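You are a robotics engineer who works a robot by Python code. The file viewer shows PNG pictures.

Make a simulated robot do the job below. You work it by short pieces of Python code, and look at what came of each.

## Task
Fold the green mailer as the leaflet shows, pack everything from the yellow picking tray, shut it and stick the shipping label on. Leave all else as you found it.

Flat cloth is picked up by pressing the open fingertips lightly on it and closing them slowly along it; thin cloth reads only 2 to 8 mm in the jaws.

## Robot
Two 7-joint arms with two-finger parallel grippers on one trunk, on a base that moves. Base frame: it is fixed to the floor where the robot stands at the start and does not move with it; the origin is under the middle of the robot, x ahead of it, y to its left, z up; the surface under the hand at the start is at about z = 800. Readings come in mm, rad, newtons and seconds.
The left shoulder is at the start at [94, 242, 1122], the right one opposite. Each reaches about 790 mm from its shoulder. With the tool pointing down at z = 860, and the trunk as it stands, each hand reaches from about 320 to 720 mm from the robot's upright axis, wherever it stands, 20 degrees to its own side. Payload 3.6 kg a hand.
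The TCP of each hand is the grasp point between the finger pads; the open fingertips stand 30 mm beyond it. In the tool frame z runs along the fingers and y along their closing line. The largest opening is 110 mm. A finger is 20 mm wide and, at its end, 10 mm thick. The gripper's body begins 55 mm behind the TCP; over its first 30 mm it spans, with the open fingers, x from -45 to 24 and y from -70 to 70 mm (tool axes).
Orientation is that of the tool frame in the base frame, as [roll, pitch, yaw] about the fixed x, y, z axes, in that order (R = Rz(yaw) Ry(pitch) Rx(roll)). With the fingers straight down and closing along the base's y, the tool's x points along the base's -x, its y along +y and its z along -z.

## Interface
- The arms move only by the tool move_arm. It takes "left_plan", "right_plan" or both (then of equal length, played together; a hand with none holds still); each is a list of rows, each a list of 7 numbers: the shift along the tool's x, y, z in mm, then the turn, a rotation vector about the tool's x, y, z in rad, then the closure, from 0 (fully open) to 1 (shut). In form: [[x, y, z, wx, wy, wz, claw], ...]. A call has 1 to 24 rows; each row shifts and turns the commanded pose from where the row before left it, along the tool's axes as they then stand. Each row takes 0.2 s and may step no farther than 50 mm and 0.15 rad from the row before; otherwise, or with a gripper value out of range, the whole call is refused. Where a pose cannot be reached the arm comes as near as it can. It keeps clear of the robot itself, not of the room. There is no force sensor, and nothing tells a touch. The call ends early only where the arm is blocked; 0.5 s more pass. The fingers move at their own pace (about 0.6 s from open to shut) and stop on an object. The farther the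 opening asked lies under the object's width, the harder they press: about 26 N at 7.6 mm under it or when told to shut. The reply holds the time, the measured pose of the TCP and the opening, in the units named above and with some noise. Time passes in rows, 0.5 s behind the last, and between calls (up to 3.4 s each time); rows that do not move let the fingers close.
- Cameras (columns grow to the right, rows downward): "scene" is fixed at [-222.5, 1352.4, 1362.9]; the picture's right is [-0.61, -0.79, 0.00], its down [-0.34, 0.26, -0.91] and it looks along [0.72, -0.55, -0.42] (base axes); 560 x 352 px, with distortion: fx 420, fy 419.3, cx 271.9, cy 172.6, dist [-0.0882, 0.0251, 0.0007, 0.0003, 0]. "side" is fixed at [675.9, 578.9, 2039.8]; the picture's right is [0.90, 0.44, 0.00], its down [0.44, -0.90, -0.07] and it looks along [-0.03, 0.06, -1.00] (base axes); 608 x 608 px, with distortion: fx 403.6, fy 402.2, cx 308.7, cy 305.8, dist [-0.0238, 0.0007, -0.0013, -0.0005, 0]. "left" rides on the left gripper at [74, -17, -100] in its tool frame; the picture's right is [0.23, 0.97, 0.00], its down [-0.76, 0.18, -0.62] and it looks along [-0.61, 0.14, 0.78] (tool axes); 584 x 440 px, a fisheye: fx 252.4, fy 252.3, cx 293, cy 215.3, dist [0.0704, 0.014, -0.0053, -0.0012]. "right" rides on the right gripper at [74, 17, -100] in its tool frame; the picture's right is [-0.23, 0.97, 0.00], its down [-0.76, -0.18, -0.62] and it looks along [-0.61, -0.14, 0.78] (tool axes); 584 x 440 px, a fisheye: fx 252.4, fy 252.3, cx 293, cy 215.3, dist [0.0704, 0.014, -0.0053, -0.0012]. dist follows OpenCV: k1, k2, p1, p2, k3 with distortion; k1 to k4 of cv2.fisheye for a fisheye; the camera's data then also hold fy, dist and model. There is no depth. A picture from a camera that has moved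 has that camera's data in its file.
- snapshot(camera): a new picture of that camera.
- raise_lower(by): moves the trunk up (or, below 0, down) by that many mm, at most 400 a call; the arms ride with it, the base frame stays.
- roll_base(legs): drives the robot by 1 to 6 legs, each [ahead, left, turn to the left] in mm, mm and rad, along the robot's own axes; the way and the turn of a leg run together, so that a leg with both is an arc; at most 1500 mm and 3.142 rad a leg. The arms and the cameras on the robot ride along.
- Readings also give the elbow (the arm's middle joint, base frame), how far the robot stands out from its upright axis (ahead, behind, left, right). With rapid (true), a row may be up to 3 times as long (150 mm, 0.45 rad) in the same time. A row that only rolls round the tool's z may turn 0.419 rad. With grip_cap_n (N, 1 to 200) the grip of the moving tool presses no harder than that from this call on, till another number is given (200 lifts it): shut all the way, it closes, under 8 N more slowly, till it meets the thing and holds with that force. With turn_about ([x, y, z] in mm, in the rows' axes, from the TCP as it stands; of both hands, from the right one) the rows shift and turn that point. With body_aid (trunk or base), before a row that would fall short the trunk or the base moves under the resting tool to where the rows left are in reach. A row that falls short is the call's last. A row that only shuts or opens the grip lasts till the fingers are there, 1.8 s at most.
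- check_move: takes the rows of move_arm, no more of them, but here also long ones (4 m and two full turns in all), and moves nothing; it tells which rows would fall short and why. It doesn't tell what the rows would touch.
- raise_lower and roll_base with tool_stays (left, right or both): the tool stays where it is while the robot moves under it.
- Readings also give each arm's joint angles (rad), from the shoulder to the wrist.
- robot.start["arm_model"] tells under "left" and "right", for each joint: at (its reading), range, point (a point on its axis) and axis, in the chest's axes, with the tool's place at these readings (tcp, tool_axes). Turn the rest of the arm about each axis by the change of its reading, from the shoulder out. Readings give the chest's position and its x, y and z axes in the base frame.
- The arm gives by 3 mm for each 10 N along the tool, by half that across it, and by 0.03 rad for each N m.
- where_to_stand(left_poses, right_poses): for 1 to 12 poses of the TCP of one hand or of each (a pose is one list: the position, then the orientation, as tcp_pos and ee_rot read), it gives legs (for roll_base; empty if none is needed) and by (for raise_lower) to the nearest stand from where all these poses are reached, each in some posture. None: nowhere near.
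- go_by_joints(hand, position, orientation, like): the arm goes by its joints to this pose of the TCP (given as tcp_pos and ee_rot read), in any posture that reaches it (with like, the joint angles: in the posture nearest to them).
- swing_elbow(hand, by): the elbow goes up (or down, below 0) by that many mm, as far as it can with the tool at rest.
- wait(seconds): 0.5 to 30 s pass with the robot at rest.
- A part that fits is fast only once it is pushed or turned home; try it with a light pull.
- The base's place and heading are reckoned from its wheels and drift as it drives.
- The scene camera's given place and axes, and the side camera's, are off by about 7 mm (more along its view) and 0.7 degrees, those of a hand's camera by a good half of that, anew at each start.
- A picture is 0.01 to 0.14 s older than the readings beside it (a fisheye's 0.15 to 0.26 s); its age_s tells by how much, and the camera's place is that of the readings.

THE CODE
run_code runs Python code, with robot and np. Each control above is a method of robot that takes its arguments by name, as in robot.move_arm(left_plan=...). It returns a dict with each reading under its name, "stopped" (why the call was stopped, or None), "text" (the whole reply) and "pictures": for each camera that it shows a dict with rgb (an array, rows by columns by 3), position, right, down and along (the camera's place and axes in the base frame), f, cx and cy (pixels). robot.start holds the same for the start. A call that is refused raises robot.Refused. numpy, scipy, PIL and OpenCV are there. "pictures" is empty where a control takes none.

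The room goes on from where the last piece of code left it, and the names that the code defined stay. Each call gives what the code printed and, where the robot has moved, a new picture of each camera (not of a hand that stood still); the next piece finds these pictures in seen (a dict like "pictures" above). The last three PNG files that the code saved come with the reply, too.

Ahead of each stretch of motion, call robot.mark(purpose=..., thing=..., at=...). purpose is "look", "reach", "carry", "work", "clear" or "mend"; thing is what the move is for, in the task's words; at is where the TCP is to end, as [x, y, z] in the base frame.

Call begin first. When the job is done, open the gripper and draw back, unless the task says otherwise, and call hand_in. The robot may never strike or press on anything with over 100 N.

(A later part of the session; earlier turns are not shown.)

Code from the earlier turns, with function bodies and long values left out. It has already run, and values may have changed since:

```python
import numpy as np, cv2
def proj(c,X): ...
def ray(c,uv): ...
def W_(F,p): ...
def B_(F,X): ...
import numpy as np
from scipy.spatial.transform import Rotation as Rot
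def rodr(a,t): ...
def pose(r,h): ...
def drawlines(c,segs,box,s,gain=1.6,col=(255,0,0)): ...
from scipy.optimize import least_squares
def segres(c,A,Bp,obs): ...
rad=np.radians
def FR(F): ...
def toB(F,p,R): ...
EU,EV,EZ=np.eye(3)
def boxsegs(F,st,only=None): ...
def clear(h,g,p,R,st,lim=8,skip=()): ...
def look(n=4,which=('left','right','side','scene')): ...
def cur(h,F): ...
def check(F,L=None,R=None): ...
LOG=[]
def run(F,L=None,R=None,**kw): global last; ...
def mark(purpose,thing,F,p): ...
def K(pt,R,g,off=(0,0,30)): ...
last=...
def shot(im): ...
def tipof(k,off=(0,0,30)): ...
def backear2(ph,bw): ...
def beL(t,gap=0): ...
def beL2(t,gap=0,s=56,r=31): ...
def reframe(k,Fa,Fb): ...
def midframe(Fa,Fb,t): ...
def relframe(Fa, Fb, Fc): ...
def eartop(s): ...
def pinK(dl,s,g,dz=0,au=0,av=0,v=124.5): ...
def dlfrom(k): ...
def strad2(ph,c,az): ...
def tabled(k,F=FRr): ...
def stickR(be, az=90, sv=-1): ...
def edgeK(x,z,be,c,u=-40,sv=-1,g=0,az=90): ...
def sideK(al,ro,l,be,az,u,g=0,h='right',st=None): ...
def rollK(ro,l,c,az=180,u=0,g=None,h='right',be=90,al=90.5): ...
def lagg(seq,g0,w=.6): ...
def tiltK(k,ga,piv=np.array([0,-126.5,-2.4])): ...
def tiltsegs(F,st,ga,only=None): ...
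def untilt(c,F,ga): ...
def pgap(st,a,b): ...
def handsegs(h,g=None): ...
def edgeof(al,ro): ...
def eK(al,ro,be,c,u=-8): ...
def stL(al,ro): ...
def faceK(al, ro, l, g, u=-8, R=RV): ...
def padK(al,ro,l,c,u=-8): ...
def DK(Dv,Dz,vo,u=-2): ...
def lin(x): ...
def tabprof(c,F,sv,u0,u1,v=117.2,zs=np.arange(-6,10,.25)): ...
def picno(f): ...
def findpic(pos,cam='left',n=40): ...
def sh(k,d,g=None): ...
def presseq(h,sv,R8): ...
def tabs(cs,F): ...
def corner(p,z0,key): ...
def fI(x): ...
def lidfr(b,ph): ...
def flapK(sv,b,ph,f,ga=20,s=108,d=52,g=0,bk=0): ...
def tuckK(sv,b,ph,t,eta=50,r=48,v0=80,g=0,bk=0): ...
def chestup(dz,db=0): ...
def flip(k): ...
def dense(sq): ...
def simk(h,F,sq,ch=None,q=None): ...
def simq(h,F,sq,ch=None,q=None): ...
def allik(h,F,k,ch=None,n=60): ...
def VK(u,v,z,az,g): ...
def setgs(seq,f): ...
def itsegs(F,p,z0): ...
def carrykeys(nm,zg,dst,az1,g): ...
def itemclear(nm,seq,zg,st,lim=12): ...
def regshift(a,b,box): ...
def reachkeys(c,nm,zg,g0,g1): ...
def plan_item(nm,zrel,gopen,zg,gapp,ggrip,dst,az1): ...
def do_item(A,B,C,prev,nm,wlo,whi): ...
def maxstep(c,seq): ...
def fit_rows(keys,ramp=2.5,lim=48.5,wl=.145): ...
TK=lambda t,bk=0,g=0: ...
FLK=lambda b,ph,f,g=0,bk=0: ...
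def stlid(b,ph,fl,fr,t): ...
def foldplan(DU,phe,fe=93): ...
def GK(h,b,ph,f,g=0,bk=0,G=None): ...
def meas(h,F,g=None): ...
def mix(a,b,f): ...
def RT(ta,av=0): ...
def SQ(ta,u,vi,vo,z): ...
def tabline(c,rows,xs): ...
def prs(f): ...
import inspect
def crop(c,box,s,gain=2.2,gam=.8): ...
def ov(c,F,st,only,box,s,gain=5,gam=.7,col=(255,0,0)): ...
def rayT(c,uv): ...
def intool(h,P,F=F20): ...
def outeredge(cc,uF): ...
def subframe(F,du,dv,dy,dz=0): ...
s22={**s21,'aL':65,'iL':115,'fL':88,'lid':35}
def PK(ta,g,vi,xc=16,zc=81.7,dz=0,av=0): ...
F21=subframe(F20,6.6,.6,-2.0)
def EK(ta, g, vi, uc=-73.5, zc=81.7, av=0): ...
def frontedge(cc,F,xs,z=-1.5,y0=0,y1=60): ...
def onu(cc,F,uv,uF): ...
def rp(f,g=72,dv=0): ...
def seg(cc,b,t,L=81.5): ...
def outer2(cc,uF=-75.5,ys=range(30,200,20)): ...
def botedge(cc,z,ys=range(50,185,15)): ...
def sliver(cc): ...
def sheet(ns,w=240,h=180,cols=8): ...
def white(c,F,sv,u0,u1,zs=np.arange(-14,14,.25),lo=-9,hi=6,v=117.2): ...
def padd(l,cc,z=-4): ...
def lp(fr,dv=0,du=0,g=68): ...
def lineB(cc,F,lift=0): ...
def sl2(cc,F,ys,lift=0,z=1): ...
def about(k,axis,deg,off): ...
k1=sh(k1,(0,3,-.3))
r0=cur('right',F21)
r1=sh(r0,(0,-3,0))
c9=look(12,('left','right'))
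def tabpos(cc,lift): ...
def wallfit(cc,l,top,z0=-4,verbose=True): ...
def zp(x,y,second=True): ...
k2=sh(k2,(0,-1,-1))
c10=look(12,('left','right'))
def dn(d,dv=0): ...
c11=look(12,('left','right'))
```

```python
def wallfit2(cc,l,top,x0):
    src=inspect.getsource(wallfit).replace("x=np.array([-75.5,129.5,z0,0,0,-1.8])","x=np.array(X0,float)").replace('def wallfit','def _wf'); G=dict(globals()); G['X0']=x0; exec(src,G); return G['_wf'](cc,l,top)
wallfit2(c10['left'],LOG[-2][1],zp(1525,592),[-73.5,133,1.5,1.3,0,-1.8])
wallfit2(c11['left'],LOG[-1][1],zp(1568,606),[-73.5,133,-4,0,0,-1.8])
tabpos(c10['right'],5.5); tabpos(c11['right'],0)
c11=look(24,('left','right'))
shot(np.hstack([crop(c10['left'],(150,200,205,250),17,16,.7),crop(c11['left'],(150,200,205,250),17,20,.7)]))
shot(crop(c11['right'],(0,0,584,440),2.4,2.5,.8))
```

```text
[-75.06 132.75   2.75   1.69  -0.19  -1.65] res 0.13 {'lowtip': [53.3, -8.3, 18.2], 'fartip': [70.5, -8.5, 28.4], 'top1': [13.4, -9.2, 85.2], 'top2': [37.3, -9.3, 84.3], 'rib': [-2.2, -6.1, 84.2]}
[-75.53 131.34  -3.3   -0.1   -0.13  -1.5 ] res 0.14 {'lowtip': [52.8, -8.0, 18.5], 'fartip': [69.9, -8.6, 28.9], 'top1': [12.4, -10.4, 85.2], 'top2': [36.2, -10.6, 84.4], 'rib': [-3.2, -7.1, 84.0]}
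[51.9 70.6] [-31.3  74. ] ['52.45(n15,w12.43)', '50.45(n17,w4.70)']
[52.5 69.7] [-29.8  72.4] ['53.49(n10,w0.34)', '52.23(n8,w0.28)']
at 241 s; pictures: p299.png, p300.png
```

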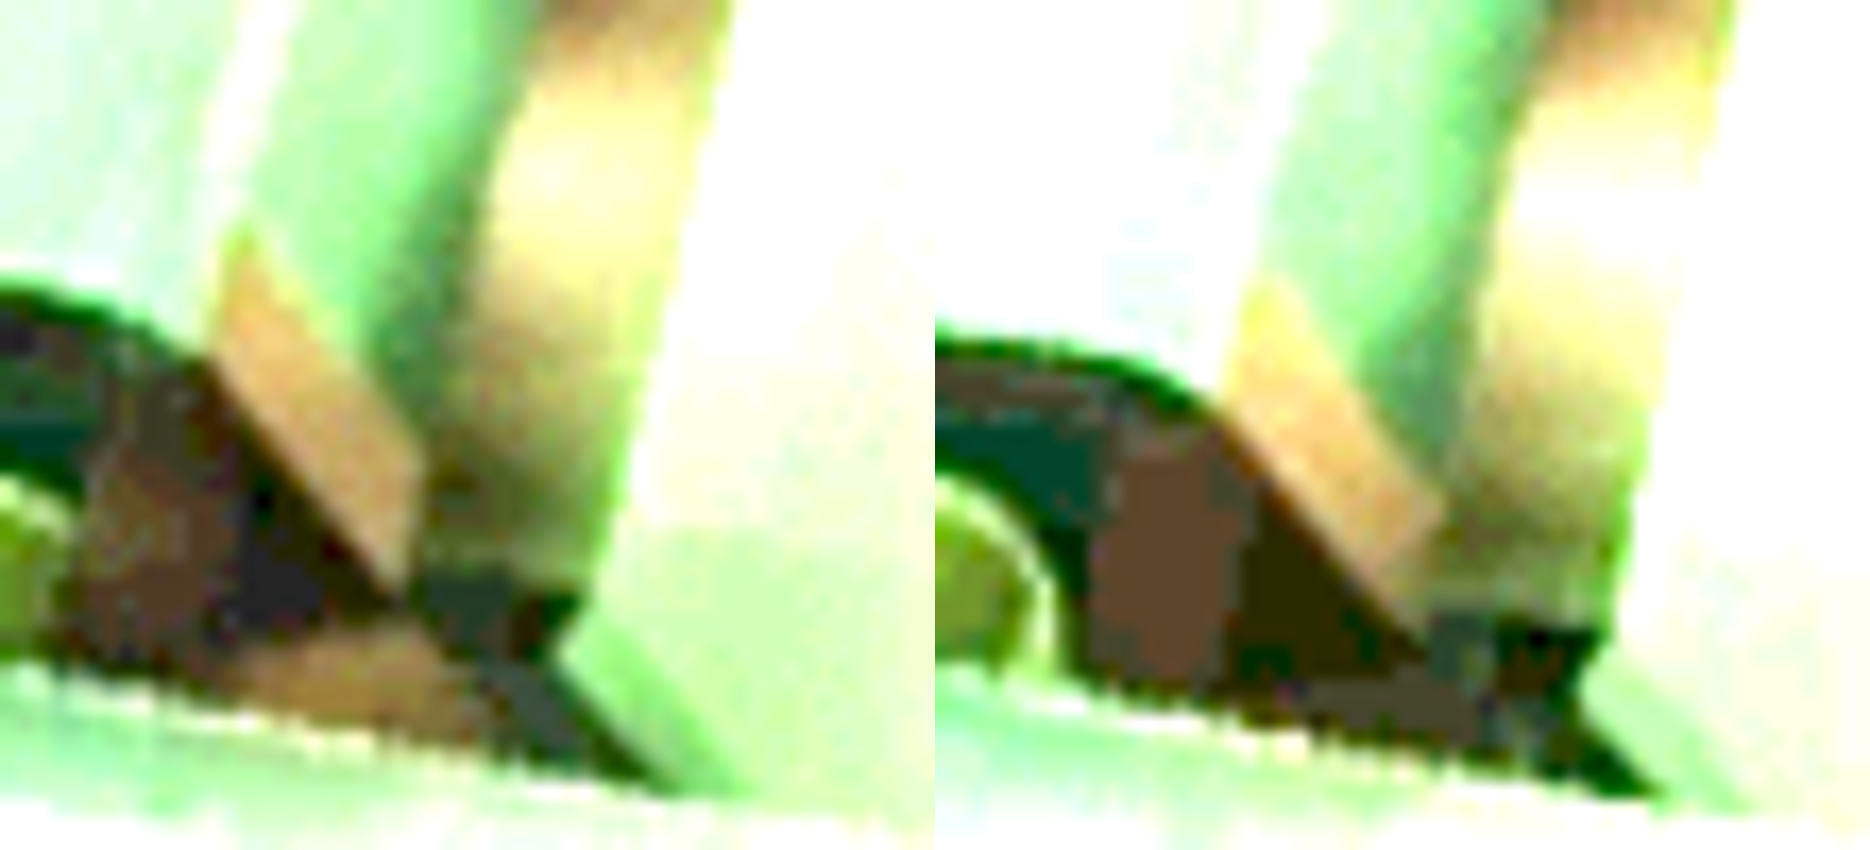

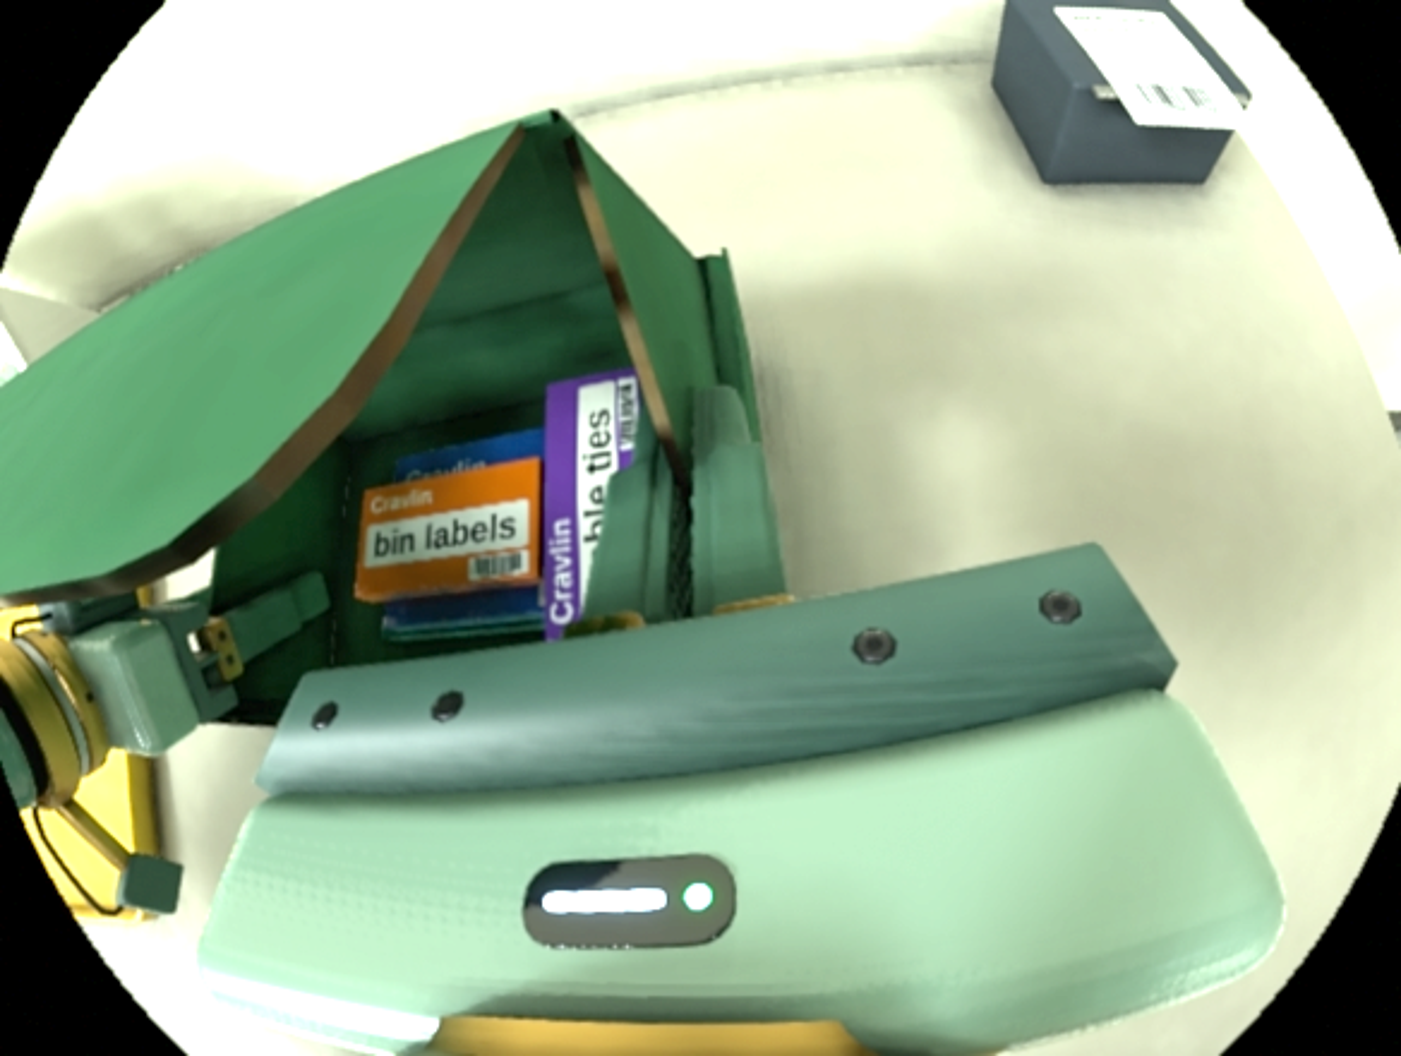

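```python
run(F21,L=[dn(17),dn(20),dn(22.5),dn(22.5),dn(22.5)],R=[mix(r1,r0,.5),r0,r0,r0,r0])
c12=look(16,('left','right'))
shot(np.hstack([crop(x['left'],(150,200,205,250),17,18,.7) for x in (c11,c12)]))
shot(np.hstack([crop(x['right'],(60,170,170,320),8,5,.7) for x in (c11,c12)]))
print(last['text'])
```

```text
left tip [-13.3 156.1  19. ] err [-1.3 -6.6 17.3] [-3.5  0.6 -0.4] gap 70.1 q [ 1.35  0.86 -1.41  1.96  1.21 -1.58  1.64] elb [-273.  404.  229.]
right tip [ -22.8 -113.2  127.3] err [-1.8  5.4  0.6] [-1.2  0.5 -0.4] gap 3.1 q [ 2.46 -0.1  -2.55  2.06 -2.82  1.16  2.28] elb [-258. -252.  494.]
t 241.7 chest [31.8, 272.5, 1127.0]
time_s: 241.7
left_tcp_pos: [439.4, 615.8, 847.9]
left_ee_rot: [3.1, 0.536, -2.882]
left_finger_gap: 70.1
left_joint angles: [1.349, 0.86, -1.408, 1.957, 1.213, -1.576, 1.635]
left_elbow: [129.5, 775.6, 1032.3]
right_tcp_pos: [504.6, 353.6, 946.4]
right_ee_rot: [3.141, -1.011, 0.339]
right_finger_gap: 3.1
right_joint angles: [2.457, -0.101, -2.552, 2.063, -2.819, 1.155, 2.278]
right_elbow: [348.3, 156.7, 1297.0]
left joints allow a turn about the tool's z of: [5.061, -1.396]
right joints allow a turn about the tool's z of: [0.698, -5.236]
trunk travel left (down, up): [-240.0, 523.0]
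robot x, y, heading: [-35.8, 256.3, 0.257]
stands out: [582.0, 291.0, 527.0, 300.0]
chest position: [31.8, 272.5, 1127.0]
chest axes: [[0.9457, 0.2523, -0.205], [-0.2578, 0.9662, 0.0002], [0.1981, 0.0527, 0.9788]]
at 242 s; pictures: scene, side, p301.png, p302.png
```

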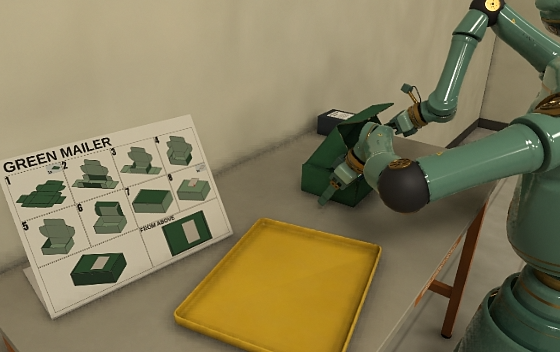

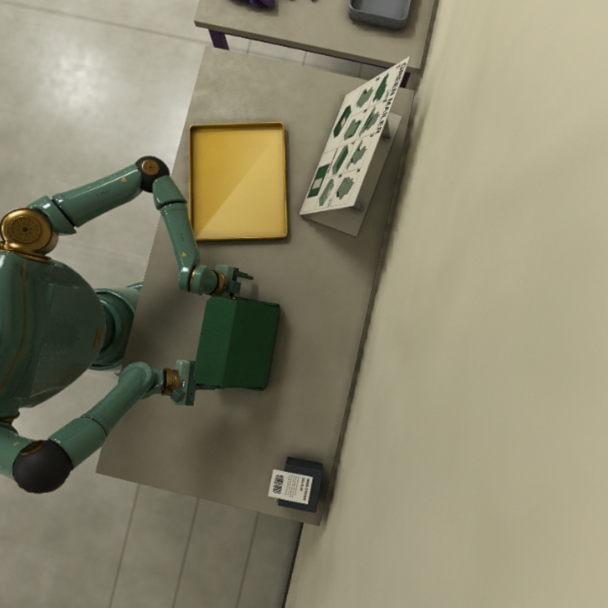

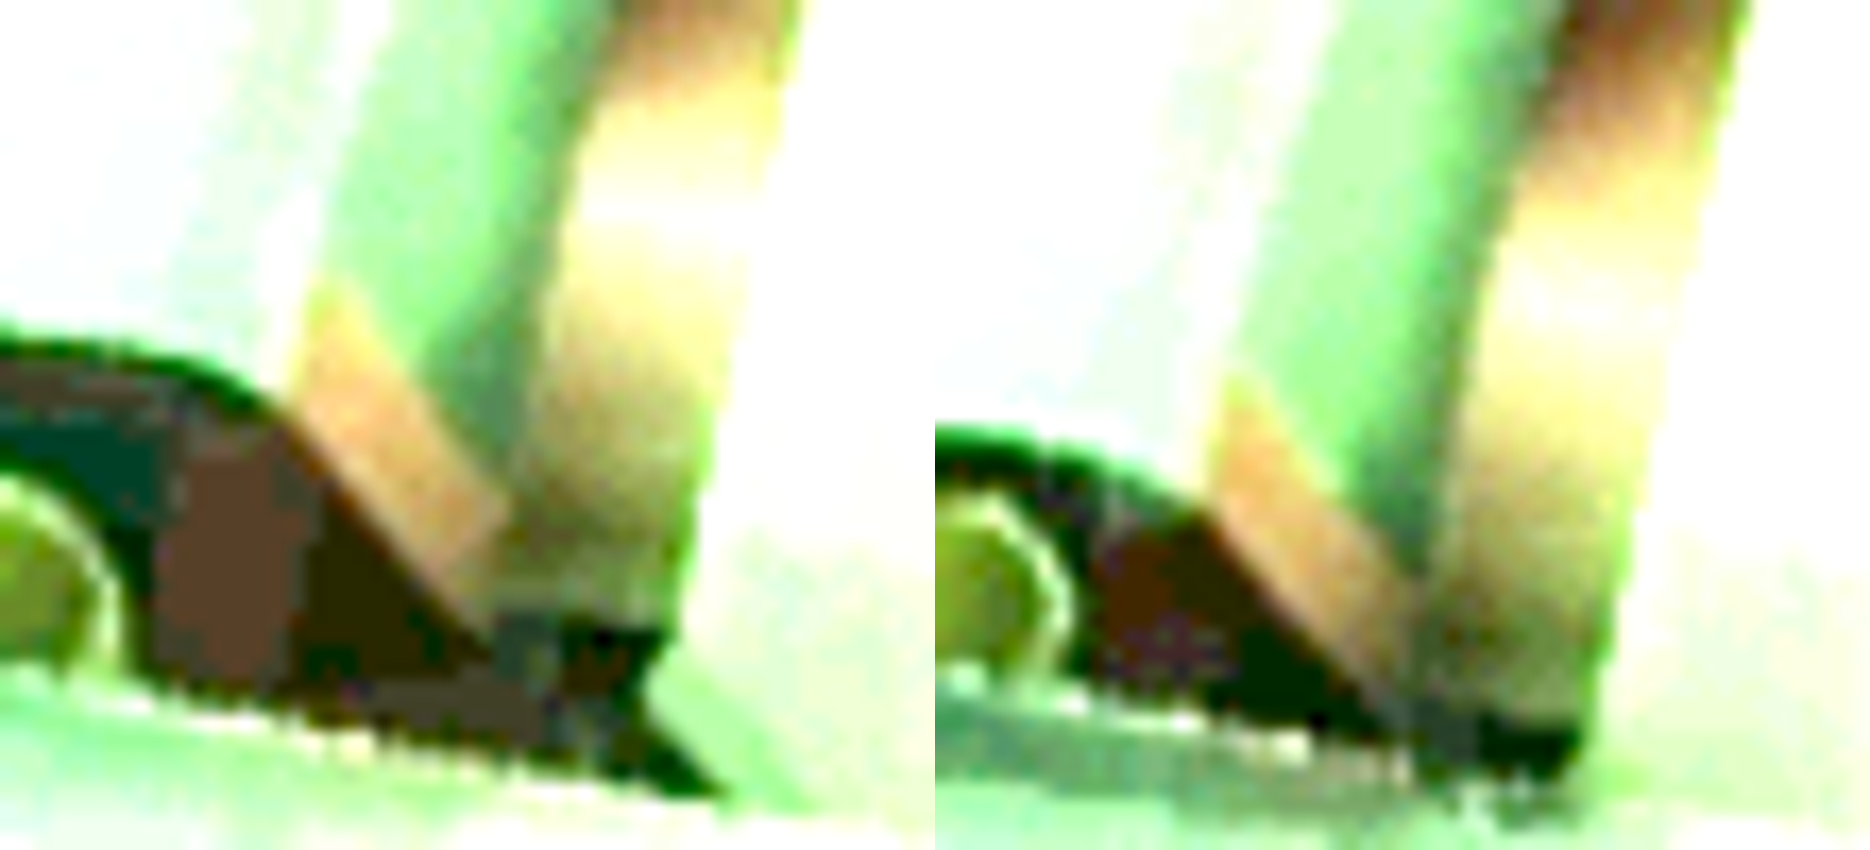

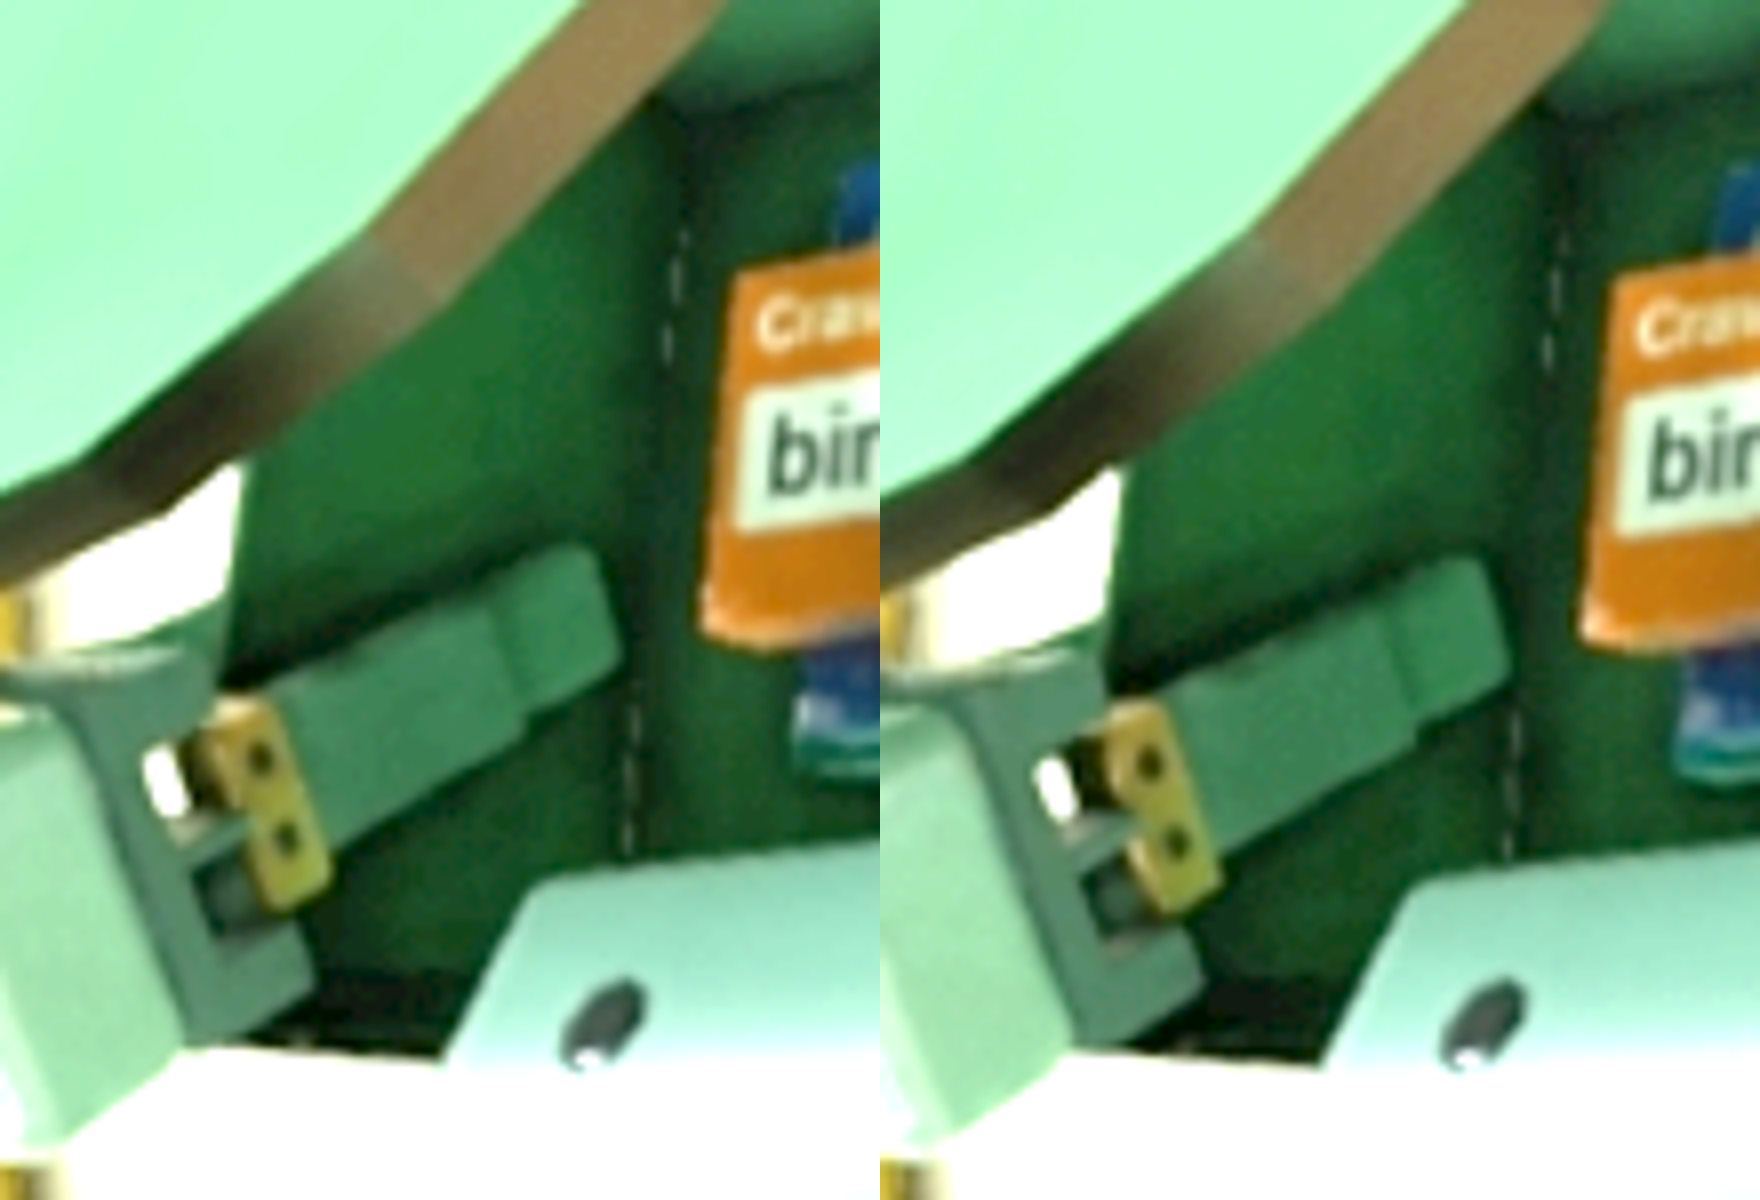

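```python
x=wallfit2(c12['left'],LOG[-1][1],np.array([150+(1585-935)/17-.5,200+730/17-.5]),[-75,131,-4,0,0,-1.6])
F23=subframe(F21,3.4,2.7,-1.55,-2.6)
print('L',tipof(meas('left',F23)),meas('left',F23)[1][:,2].round(3),'R',tipof(meas('right',F23)),meas('right',F23)[1].round(2))
def rotk(k,P,axis,deg):
    Rr=rodr(np.array(axis,float),rad(deg)); P=np.array(P,float); return (P+Rr@(k[0]-P),Rr@k[1],k[2])
rm=meas('right',F23,0); H=(79.5,0,79.2)
Rs=[rotk(rm,H,EV,a) for a in (0,3,8,13.5,19,23.5,26)]
print([tipof(k) for k in Rs]); print(simq('right',F23,Rs)[0]); check(F23,R=Rs)
```

```text
[-75.54 131.31  -4.05   0.05  -0.17  -1.58] res 0.14 {'lowtip': [52.7, -8.3, 16.5], 'fartip': [69.9, -8.8, 26.7], 'top1': [13.0, -10.3, 83.7], 'top2': [36.9, -10.5, 82.6], 'rib': [-2.5, -7.2, 82.7]}
L [-20.8 152.9  21.6] [ 0.51  0.03 -0.86] R [ -23.1 -116.6  129.9] [[ 0.53  0.05  0.85]
 [ 0.03 -1.    0.04]
 [ 0.85  0.   -0.53]]
[array([ -23.1, -116.6,  129.9]), array([ -20.3, -116.6,  135.2]), array([ -15. , -116.6,  143.7]), array([  -8.4, -116.6,  152.5]), array([  -1. , -116.6,  160.6]), array([   5.6, -116.6,  166.6]), array([   9.5, -116.6,  169.8])]
1:q5 0.06 | 2:q5 0.20 | 3:q5 0.38 | 4:q3 0.50 | 5:q3 0.57 | 6:q3 0.61
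right 7 rows, max step 13.8 0.096
every row is in reach
at 242 s; pictures: scene, side
```

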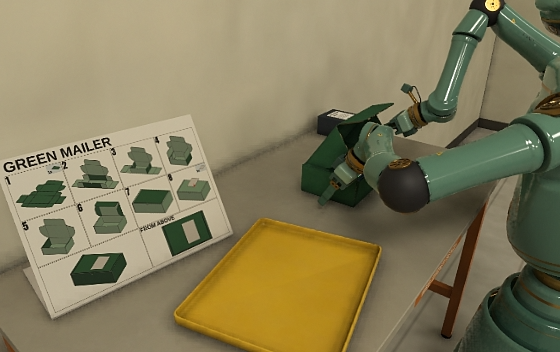

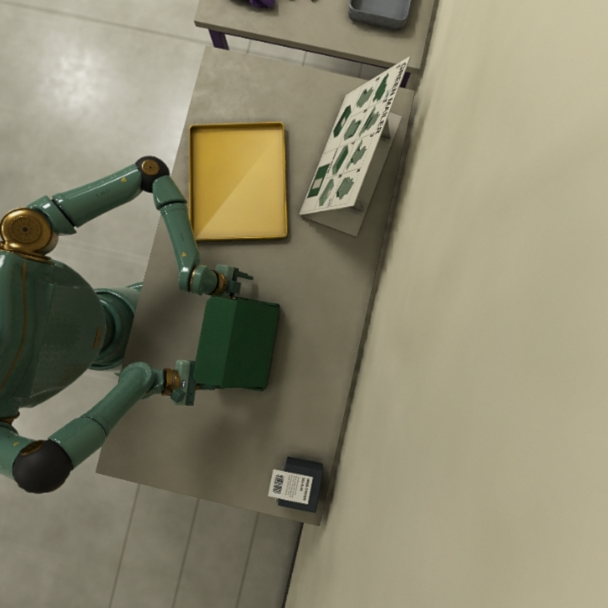

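```python
def LK(u,v,z,ta,av,g): return K([u,v,z],RT(ta,av),g)
kL=cur('left',F23); kR=cur('right',F23)
h=LK(-20.8,153,20.5,30.7,-2.2,68)
Ls=[mix(kL,h,.5),h,h,h,LK(-20.8,151,21,30.5,-2.2,68),LK(-20.5,146,21,29.5,-2.2,64),LK(-19.5,140,21,28,-2.2,55),LK(-18,134,21,26.5,-2.2,45),LK(-16.5,129,21,25,-2.2,35),LK(-15.3,125.5,21,24.3,-2.2,25),LK(-15,123.6,20.5,24,-2.2,16),LK(-15,123.4,20,24,-2.2,8.5),LK(-15,123.4,20,24,-2.2,8.5)]
def rk(a,y): k=rotk(rm,H,EV,a); return about(k,EZ,y,(0,0,15))
Rs=[mix(kR,rk(0,0),.5),rk(1,0),rk(4,-.3),rk(9,-.7),rk(14.5,-1.2),rk(20,-1.7),rk(24,-2),rk(26,-2)]
Rs=[(k[0],k[1],0) for k in Rs]
for i,k in enumerate(Ls):
    ph=34-[0,1,4,9,14.5,20,24,26][min(i,7)]; st={**s22,'lid':ph,'fL':88 if ph>28 else 55}
    print(i,tipof(k),'pad',round(tipof(k)[1]-k[2]/2,1),'rib',(k[0]+k[1]@np.array([24,0,-55])).round(1)[[0,2]],[x for x in clear('left',k[2],k[0],k[1],st,6) if x[0] in 'tlf'])
check(F23,L=Ls,R=Rs)
mark('mend','lid up again; light pinch on the left wall',F23,Ls[-1][0])
run(F23,L=Ls,R=Rs)
d1=look(8,('left','right'))
shot(cv2.resize(crop(d1['left'],(0,0,584,440),1,2.5,.8),None,fx=2.2,fy=2.2,interpolation=cv2.INTER_CUBIC))
shot(cv2.resize(crop(d1['right'],(0,0,584,440),1,2.5,.8),None,fx=2.6,fy=2.6,interpolation=cv2.INTER_CUBIC))
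```

```text
0 [-20.2 157.1  12.5] pad 123.1 rib [-84.5  72.9] ['f:body:-5', 'fL:motor:2']
1 [-20.8 153.   20.5] pad 119.0 rib [-84.8  81.3] ['f:body:-0', 'fL:motor:2']
2 [-20.8 153.   20.5] pad 119.0 rib [-84.8  81.3] ['f:body:-0', 'fL:motor:2']
3 [-20.8 153.   20.5] pad 119.0 rib [-84.8  81.3] ['f:body:-0']
4 [-20.8 151.   21. ] pad 117.0 rib [-84.6  82. ] ['f:body:0']
5 [-20.5 146.   21. ] pad 114.0 rib [-83.2  83.1] ['f:body:2']
6 [-19.5 140.   21. ] pad 112.5 rib [-80.6  84.8] ['f:body:5']
7 [-18. 134.  21.] pad 111.5 rib [-77.4  86.3] []
8 [-16.5 129.   21. ] pad 111.5 rib [-74.2  87.9] []
9 [-15.3 125.5  21. ] pad 113.0 rib [-72.1  88.6] []
10 [-15.  123.6  20.5] pad 115.6 rib [-71.5  88.4] []
11 [-15.  123.4  20. ] pad 119.2 rib [-71.5  87.9] []
12 [-15.  123.4  20. ] pad 119.2 rib [-71.5  87.9] []
left 13 rows, max step 8.8 0.029
right 13 rows, max step 13.8 0.096
every row is in reach
left tip [-16.  121.9  21.4] err [-1.1 -1.   1.4] [-1.  -0.2 -0.3] gap 10.5 q [ 1.4   0.74 -1.42  1.84  1.38 -1.65  1.64] elb [-259.  366.  237.]
right tip [   9.  -118.6  168.2] err [-0.7 -1.5 -1.7] [-0.6 -0.4 -0.1] gap 2.1 q [ 2.38  0.17 -2.25  1.69 -1.88  1.02  1.22] elb [-248. -340.  488.]
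t 244.8 chest [32.2, 274.6, 1129.0]
at 245 s; pictures: scene, right, left, side, p303.png, p304.png
```

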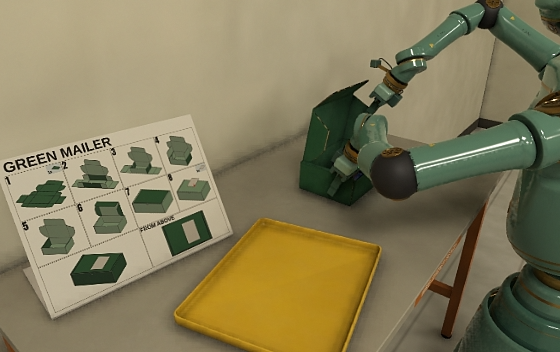

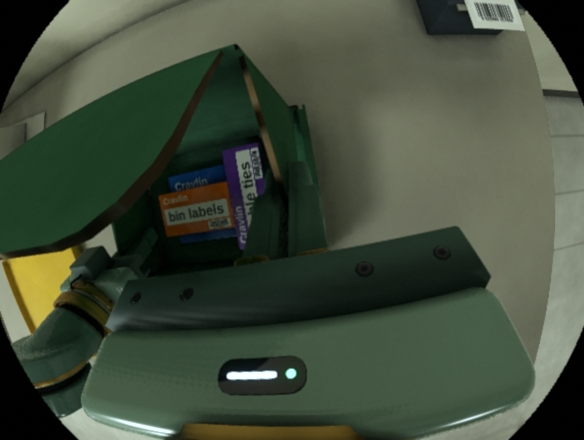

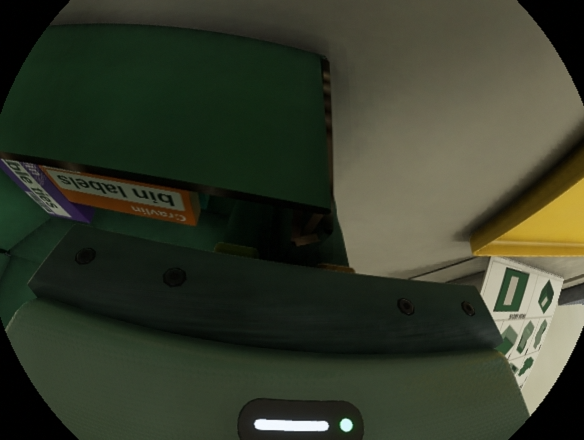

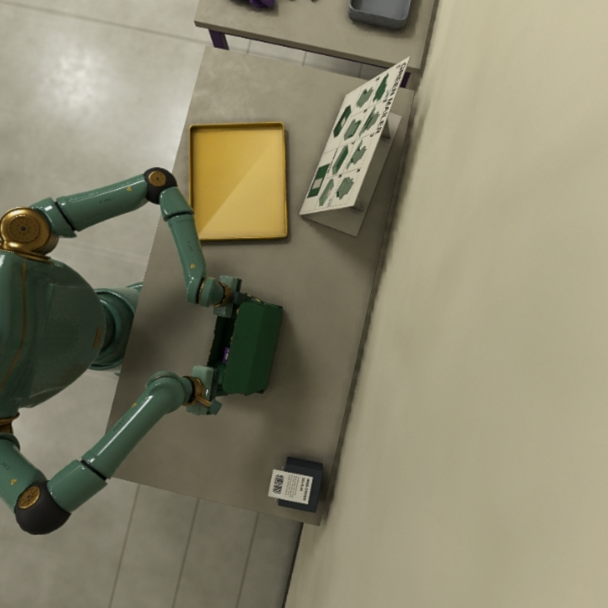

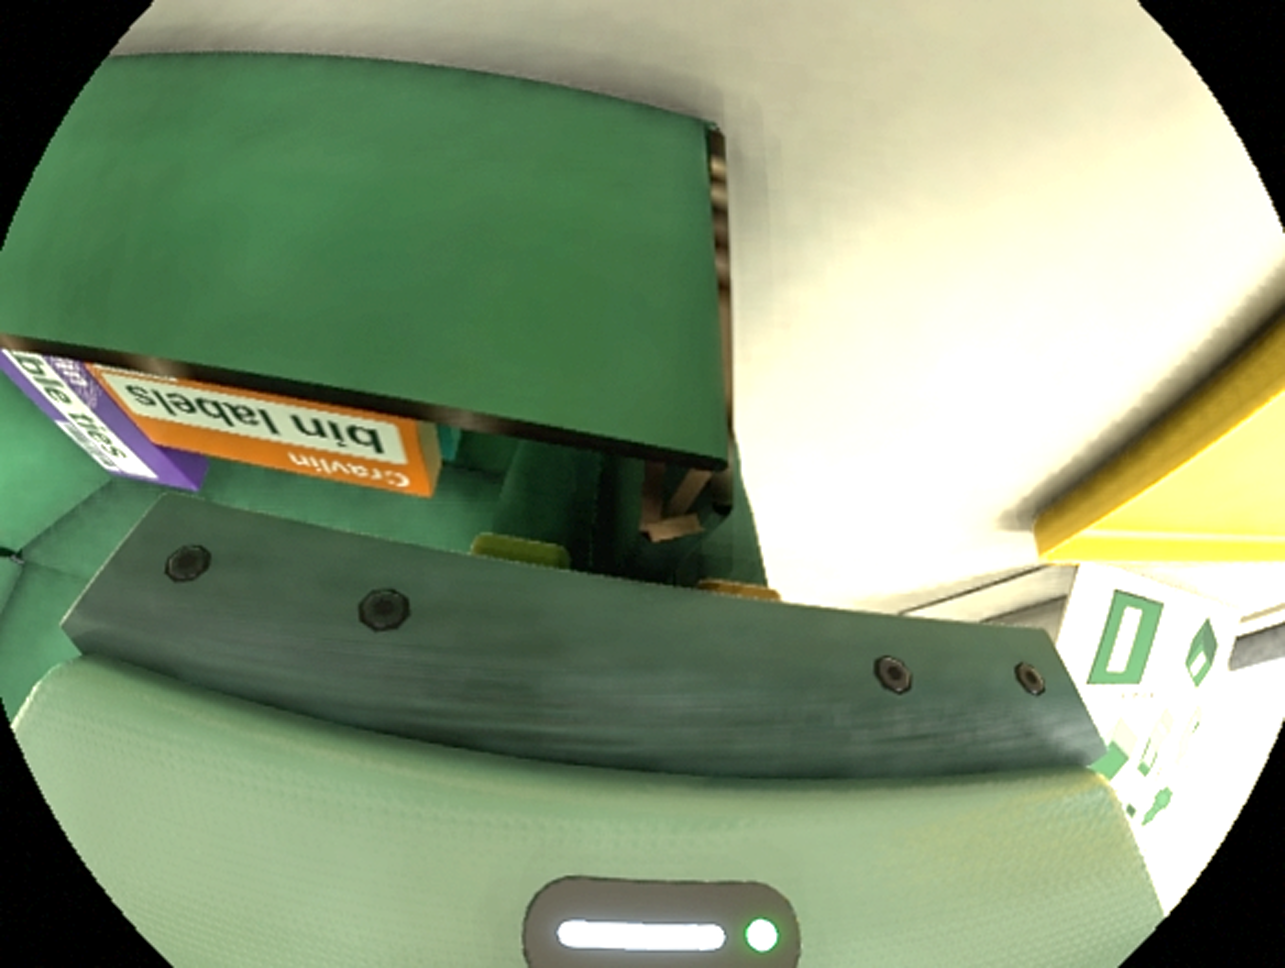

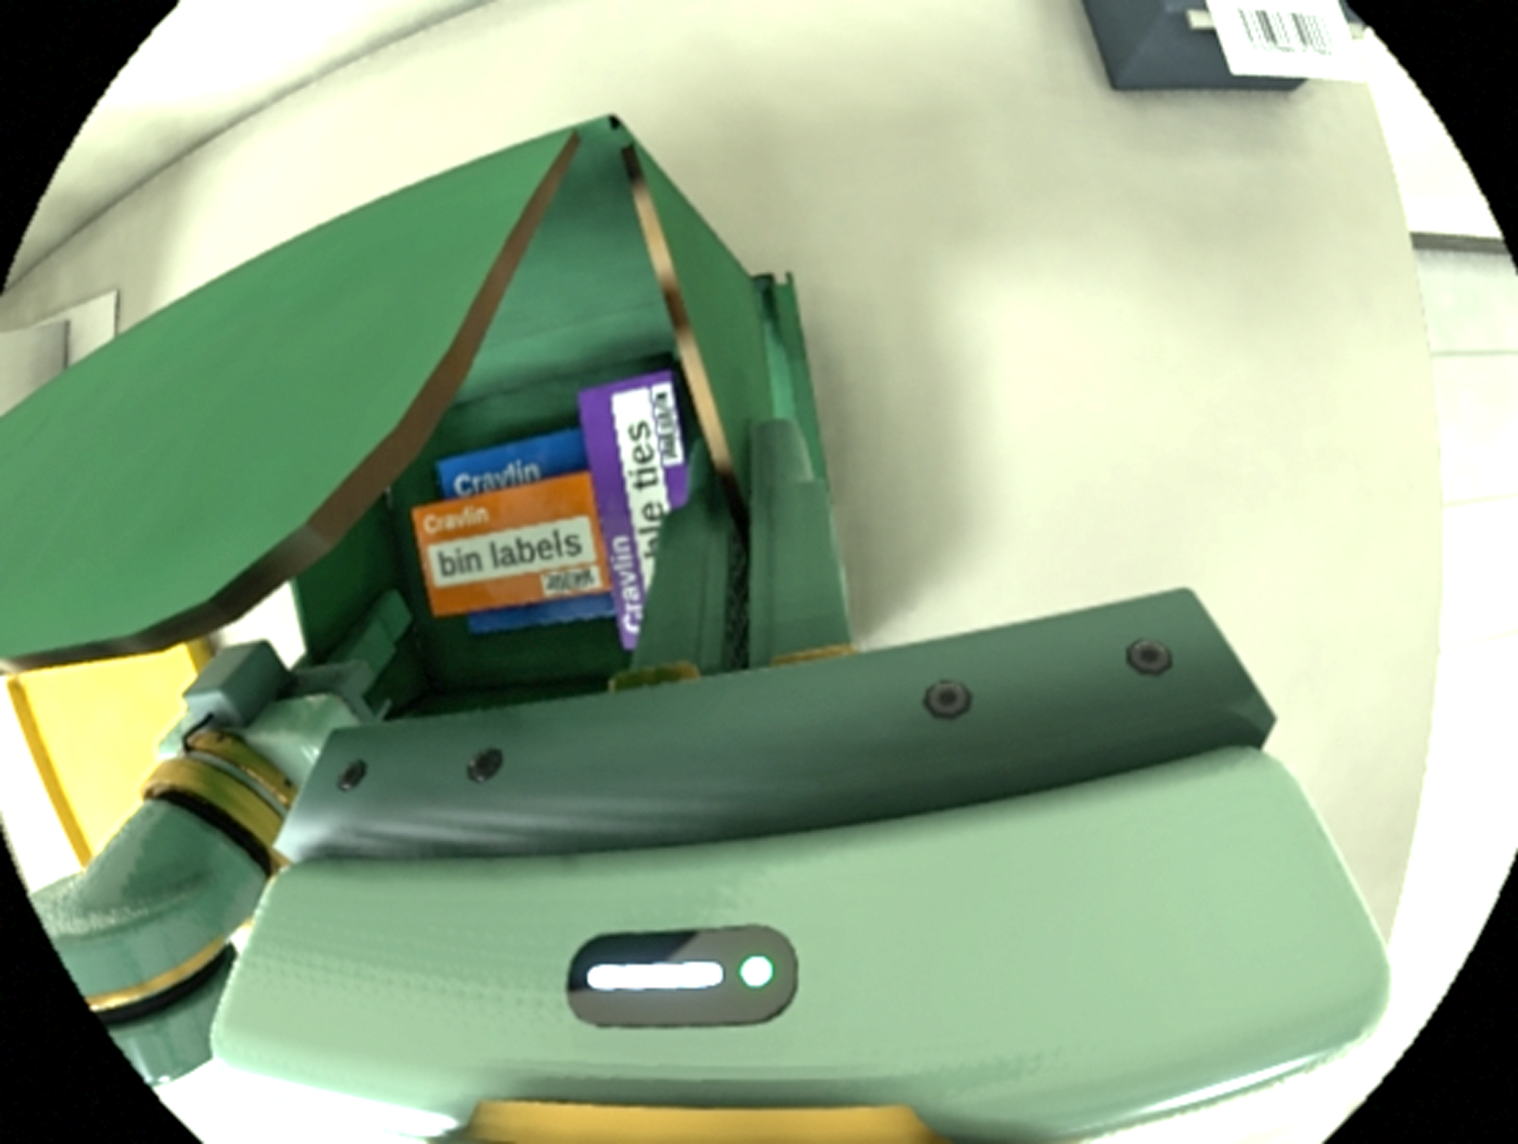

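```python
shot(crop(d1['left'],(275,200,345,270),20,9,.7))
shot(crop(d1['left'],(305,45,345,85),15,4,.8))
shot(crop(d1['right'],(110,170,200,290),10,6,.7))
```

```text
at 245 s; pictures: p305.png, p306.png, p307.png
```

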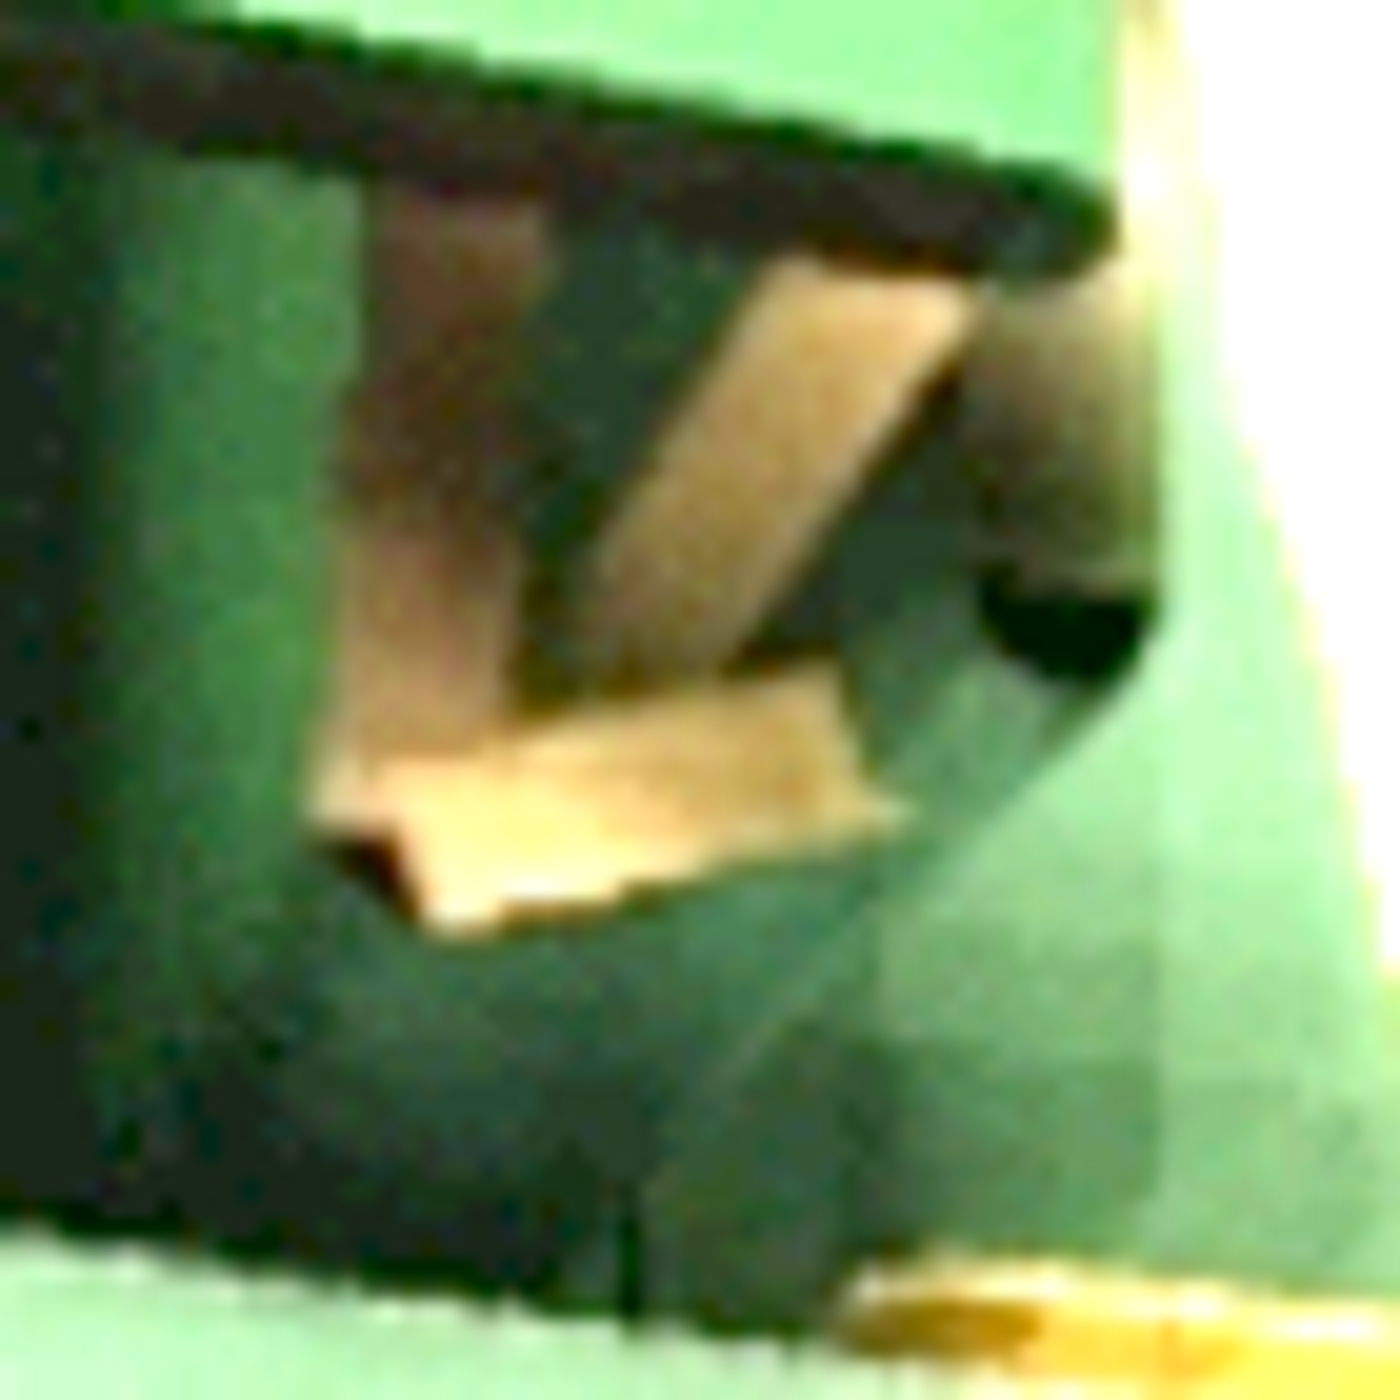

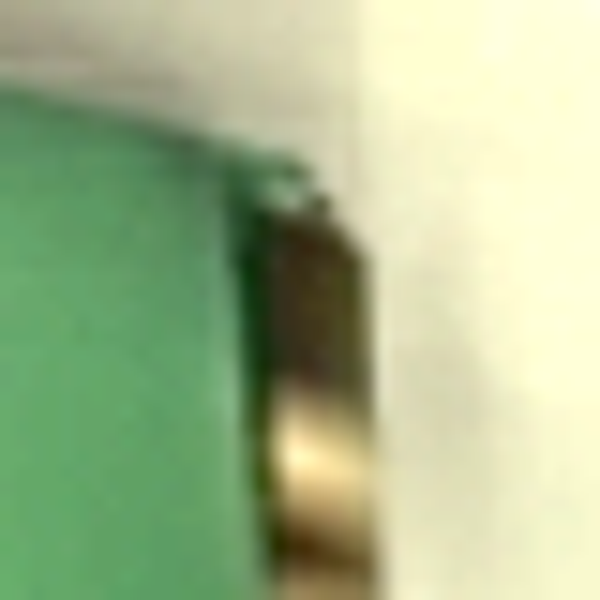

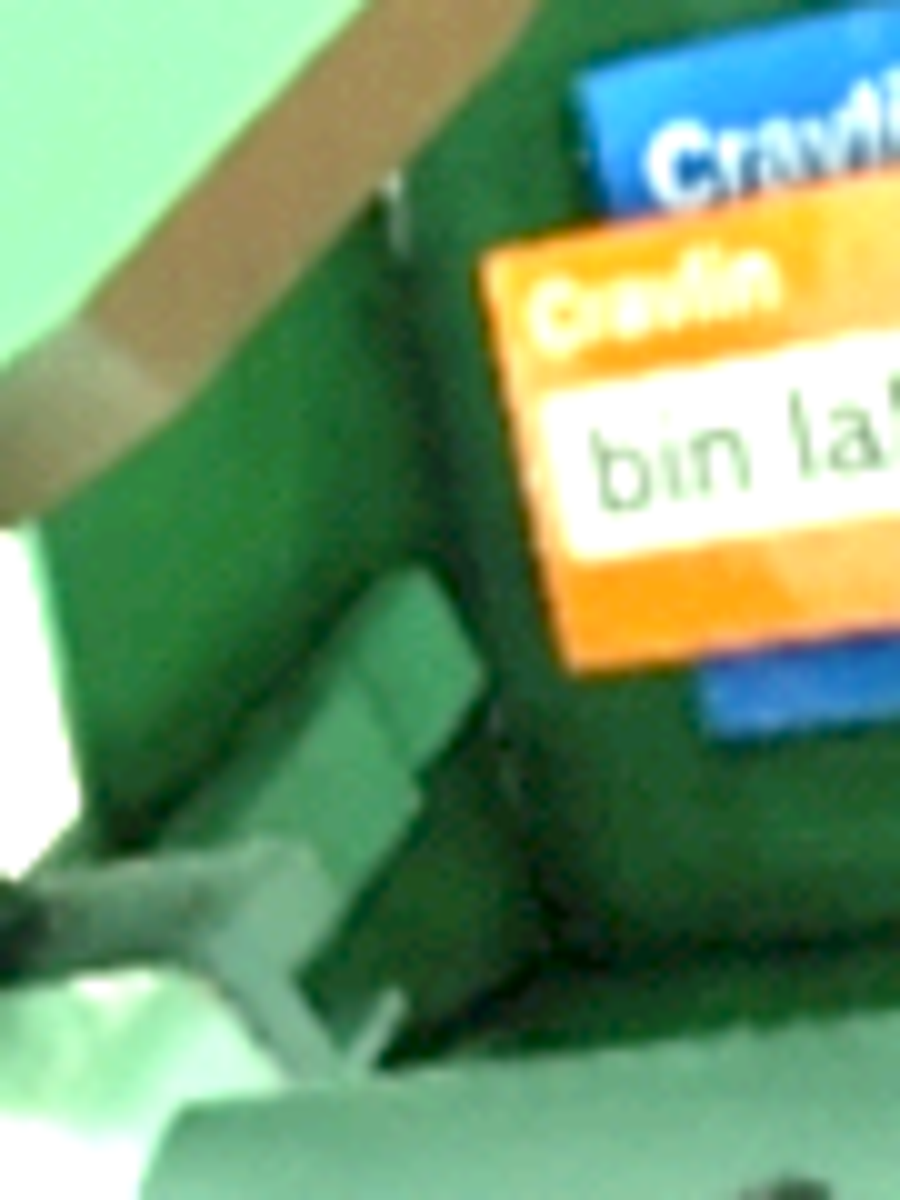

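```python
def onuF(cc,F,uv,uF):
    r=ray(cc,np.array(uv,float))@FR(F); o=B_(F,cc['position']); return o+r*((uF-o[0])/r[:,0])[:,None]
def segF(cc,F,b,t,L=81.5):
    r=ray(cc,np.array([b,t],float))@FR(F); o=B_(F,cc['position'])
    d=L/(r[1,2]/r[1,0]-r[0,2]/r[0,0]); return (o+r*(d/r[:,0])[:,None]).round(1)
Z=lambda x,y:(275+x/20-.5,200+y/20-.5)
S=segF(d1['left'],F23,(305+365/15-.5,45+240/15-.5),Z(1155,600)); print(S, B_(F23,d1['left']['position']).round(1))
X=onuF(d1['left'],F23,[Z(880,825),Z(440,940),Z(830,665),Z(390,770),Z(310,825)],S[0,0]+4); print(X.round(1)); d=X[1]-X[0]; print('slant',np.degrees(np.arctan2(d[2],-d[1])).round(1))
p,R=toB(F23,*pose(last,'left')); print('rib edge',(p+R@np.array([24,0,-55])).round(1),'low tip',(p+R@np.array([10,-5.2,30])).round(1),'outer top',(p+R@np.array([0,5.2,-38])).round(1),R[:,2].round(3))
```

```text
[[-70.3 129.2  -3.4]
 [-70.3 129.   78.1]] [-124.4  109.8  104.5]
[[-66.3 126.6  79.9]
 [-66.3 121.   82.3]
 [-66.3 125.9  77.8]
 [-66.3 120.2  80.1]
 [-66.3 119.2  81. ]]
slant 22.9
rib edge [-72.7 120.7  89.1] low tip [-25.2 116.8  17.2] outer top [-43.8 125.9  83.5] [ 0.41  0.02 -0.91]
at 245 s; pictures: none, as the robot has not moved
```

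```python
print(frontedge(d1['left'],F23,range(85,315,25),z=-4,y0=10,y1=75))
sd=look(4,('side','scene'))
def fromcorner(F,cu,cv,yaw,dz):
    a=rad(yaw); return subframe(F,cu-(-82*np.cos(a)-126.35*np.sin(a)),cv-(-82*np.sin(a)+126.35*np.cos(a)),yaw,dz)
F24=fromcorner(F23,-70.3,128.5,-1.5,-2.2)
s24={**s22,'lid':8,'fL':55}
im=drawlines(sd['side'],boxsegs(F24,s24,['lid','t','sL','sR','b','f','fL']),(170,270,310,420),6.4)
im2=drawlines(d1['right'],boxsegs(F24,s24,['lid','t','iL','aL','aR','b','base']),(0,0,400,340),2.82,2.5)
shot(np.hstack([im[:958],im2[:958,:1000]]))
shot(ov(d1['left'],F24,s24,['f','sL','iL','aL','b','aR'],(0,0,400,300),4,3,.8))
```

```text
(np.float64(-72.3), np.float64(-2.01), array([[-76.2, -75.6, -75.1, -74.6, -74.2, -73.9, -73.5, -73. , -72.8, -72.3],
       [ 12.6,  27.1,  40.4,  52.9,  64.7,  76. ,  87.1,  98. , 109. , 120.1]]))
at 245 s; pictures: p308.png, p309.png
```

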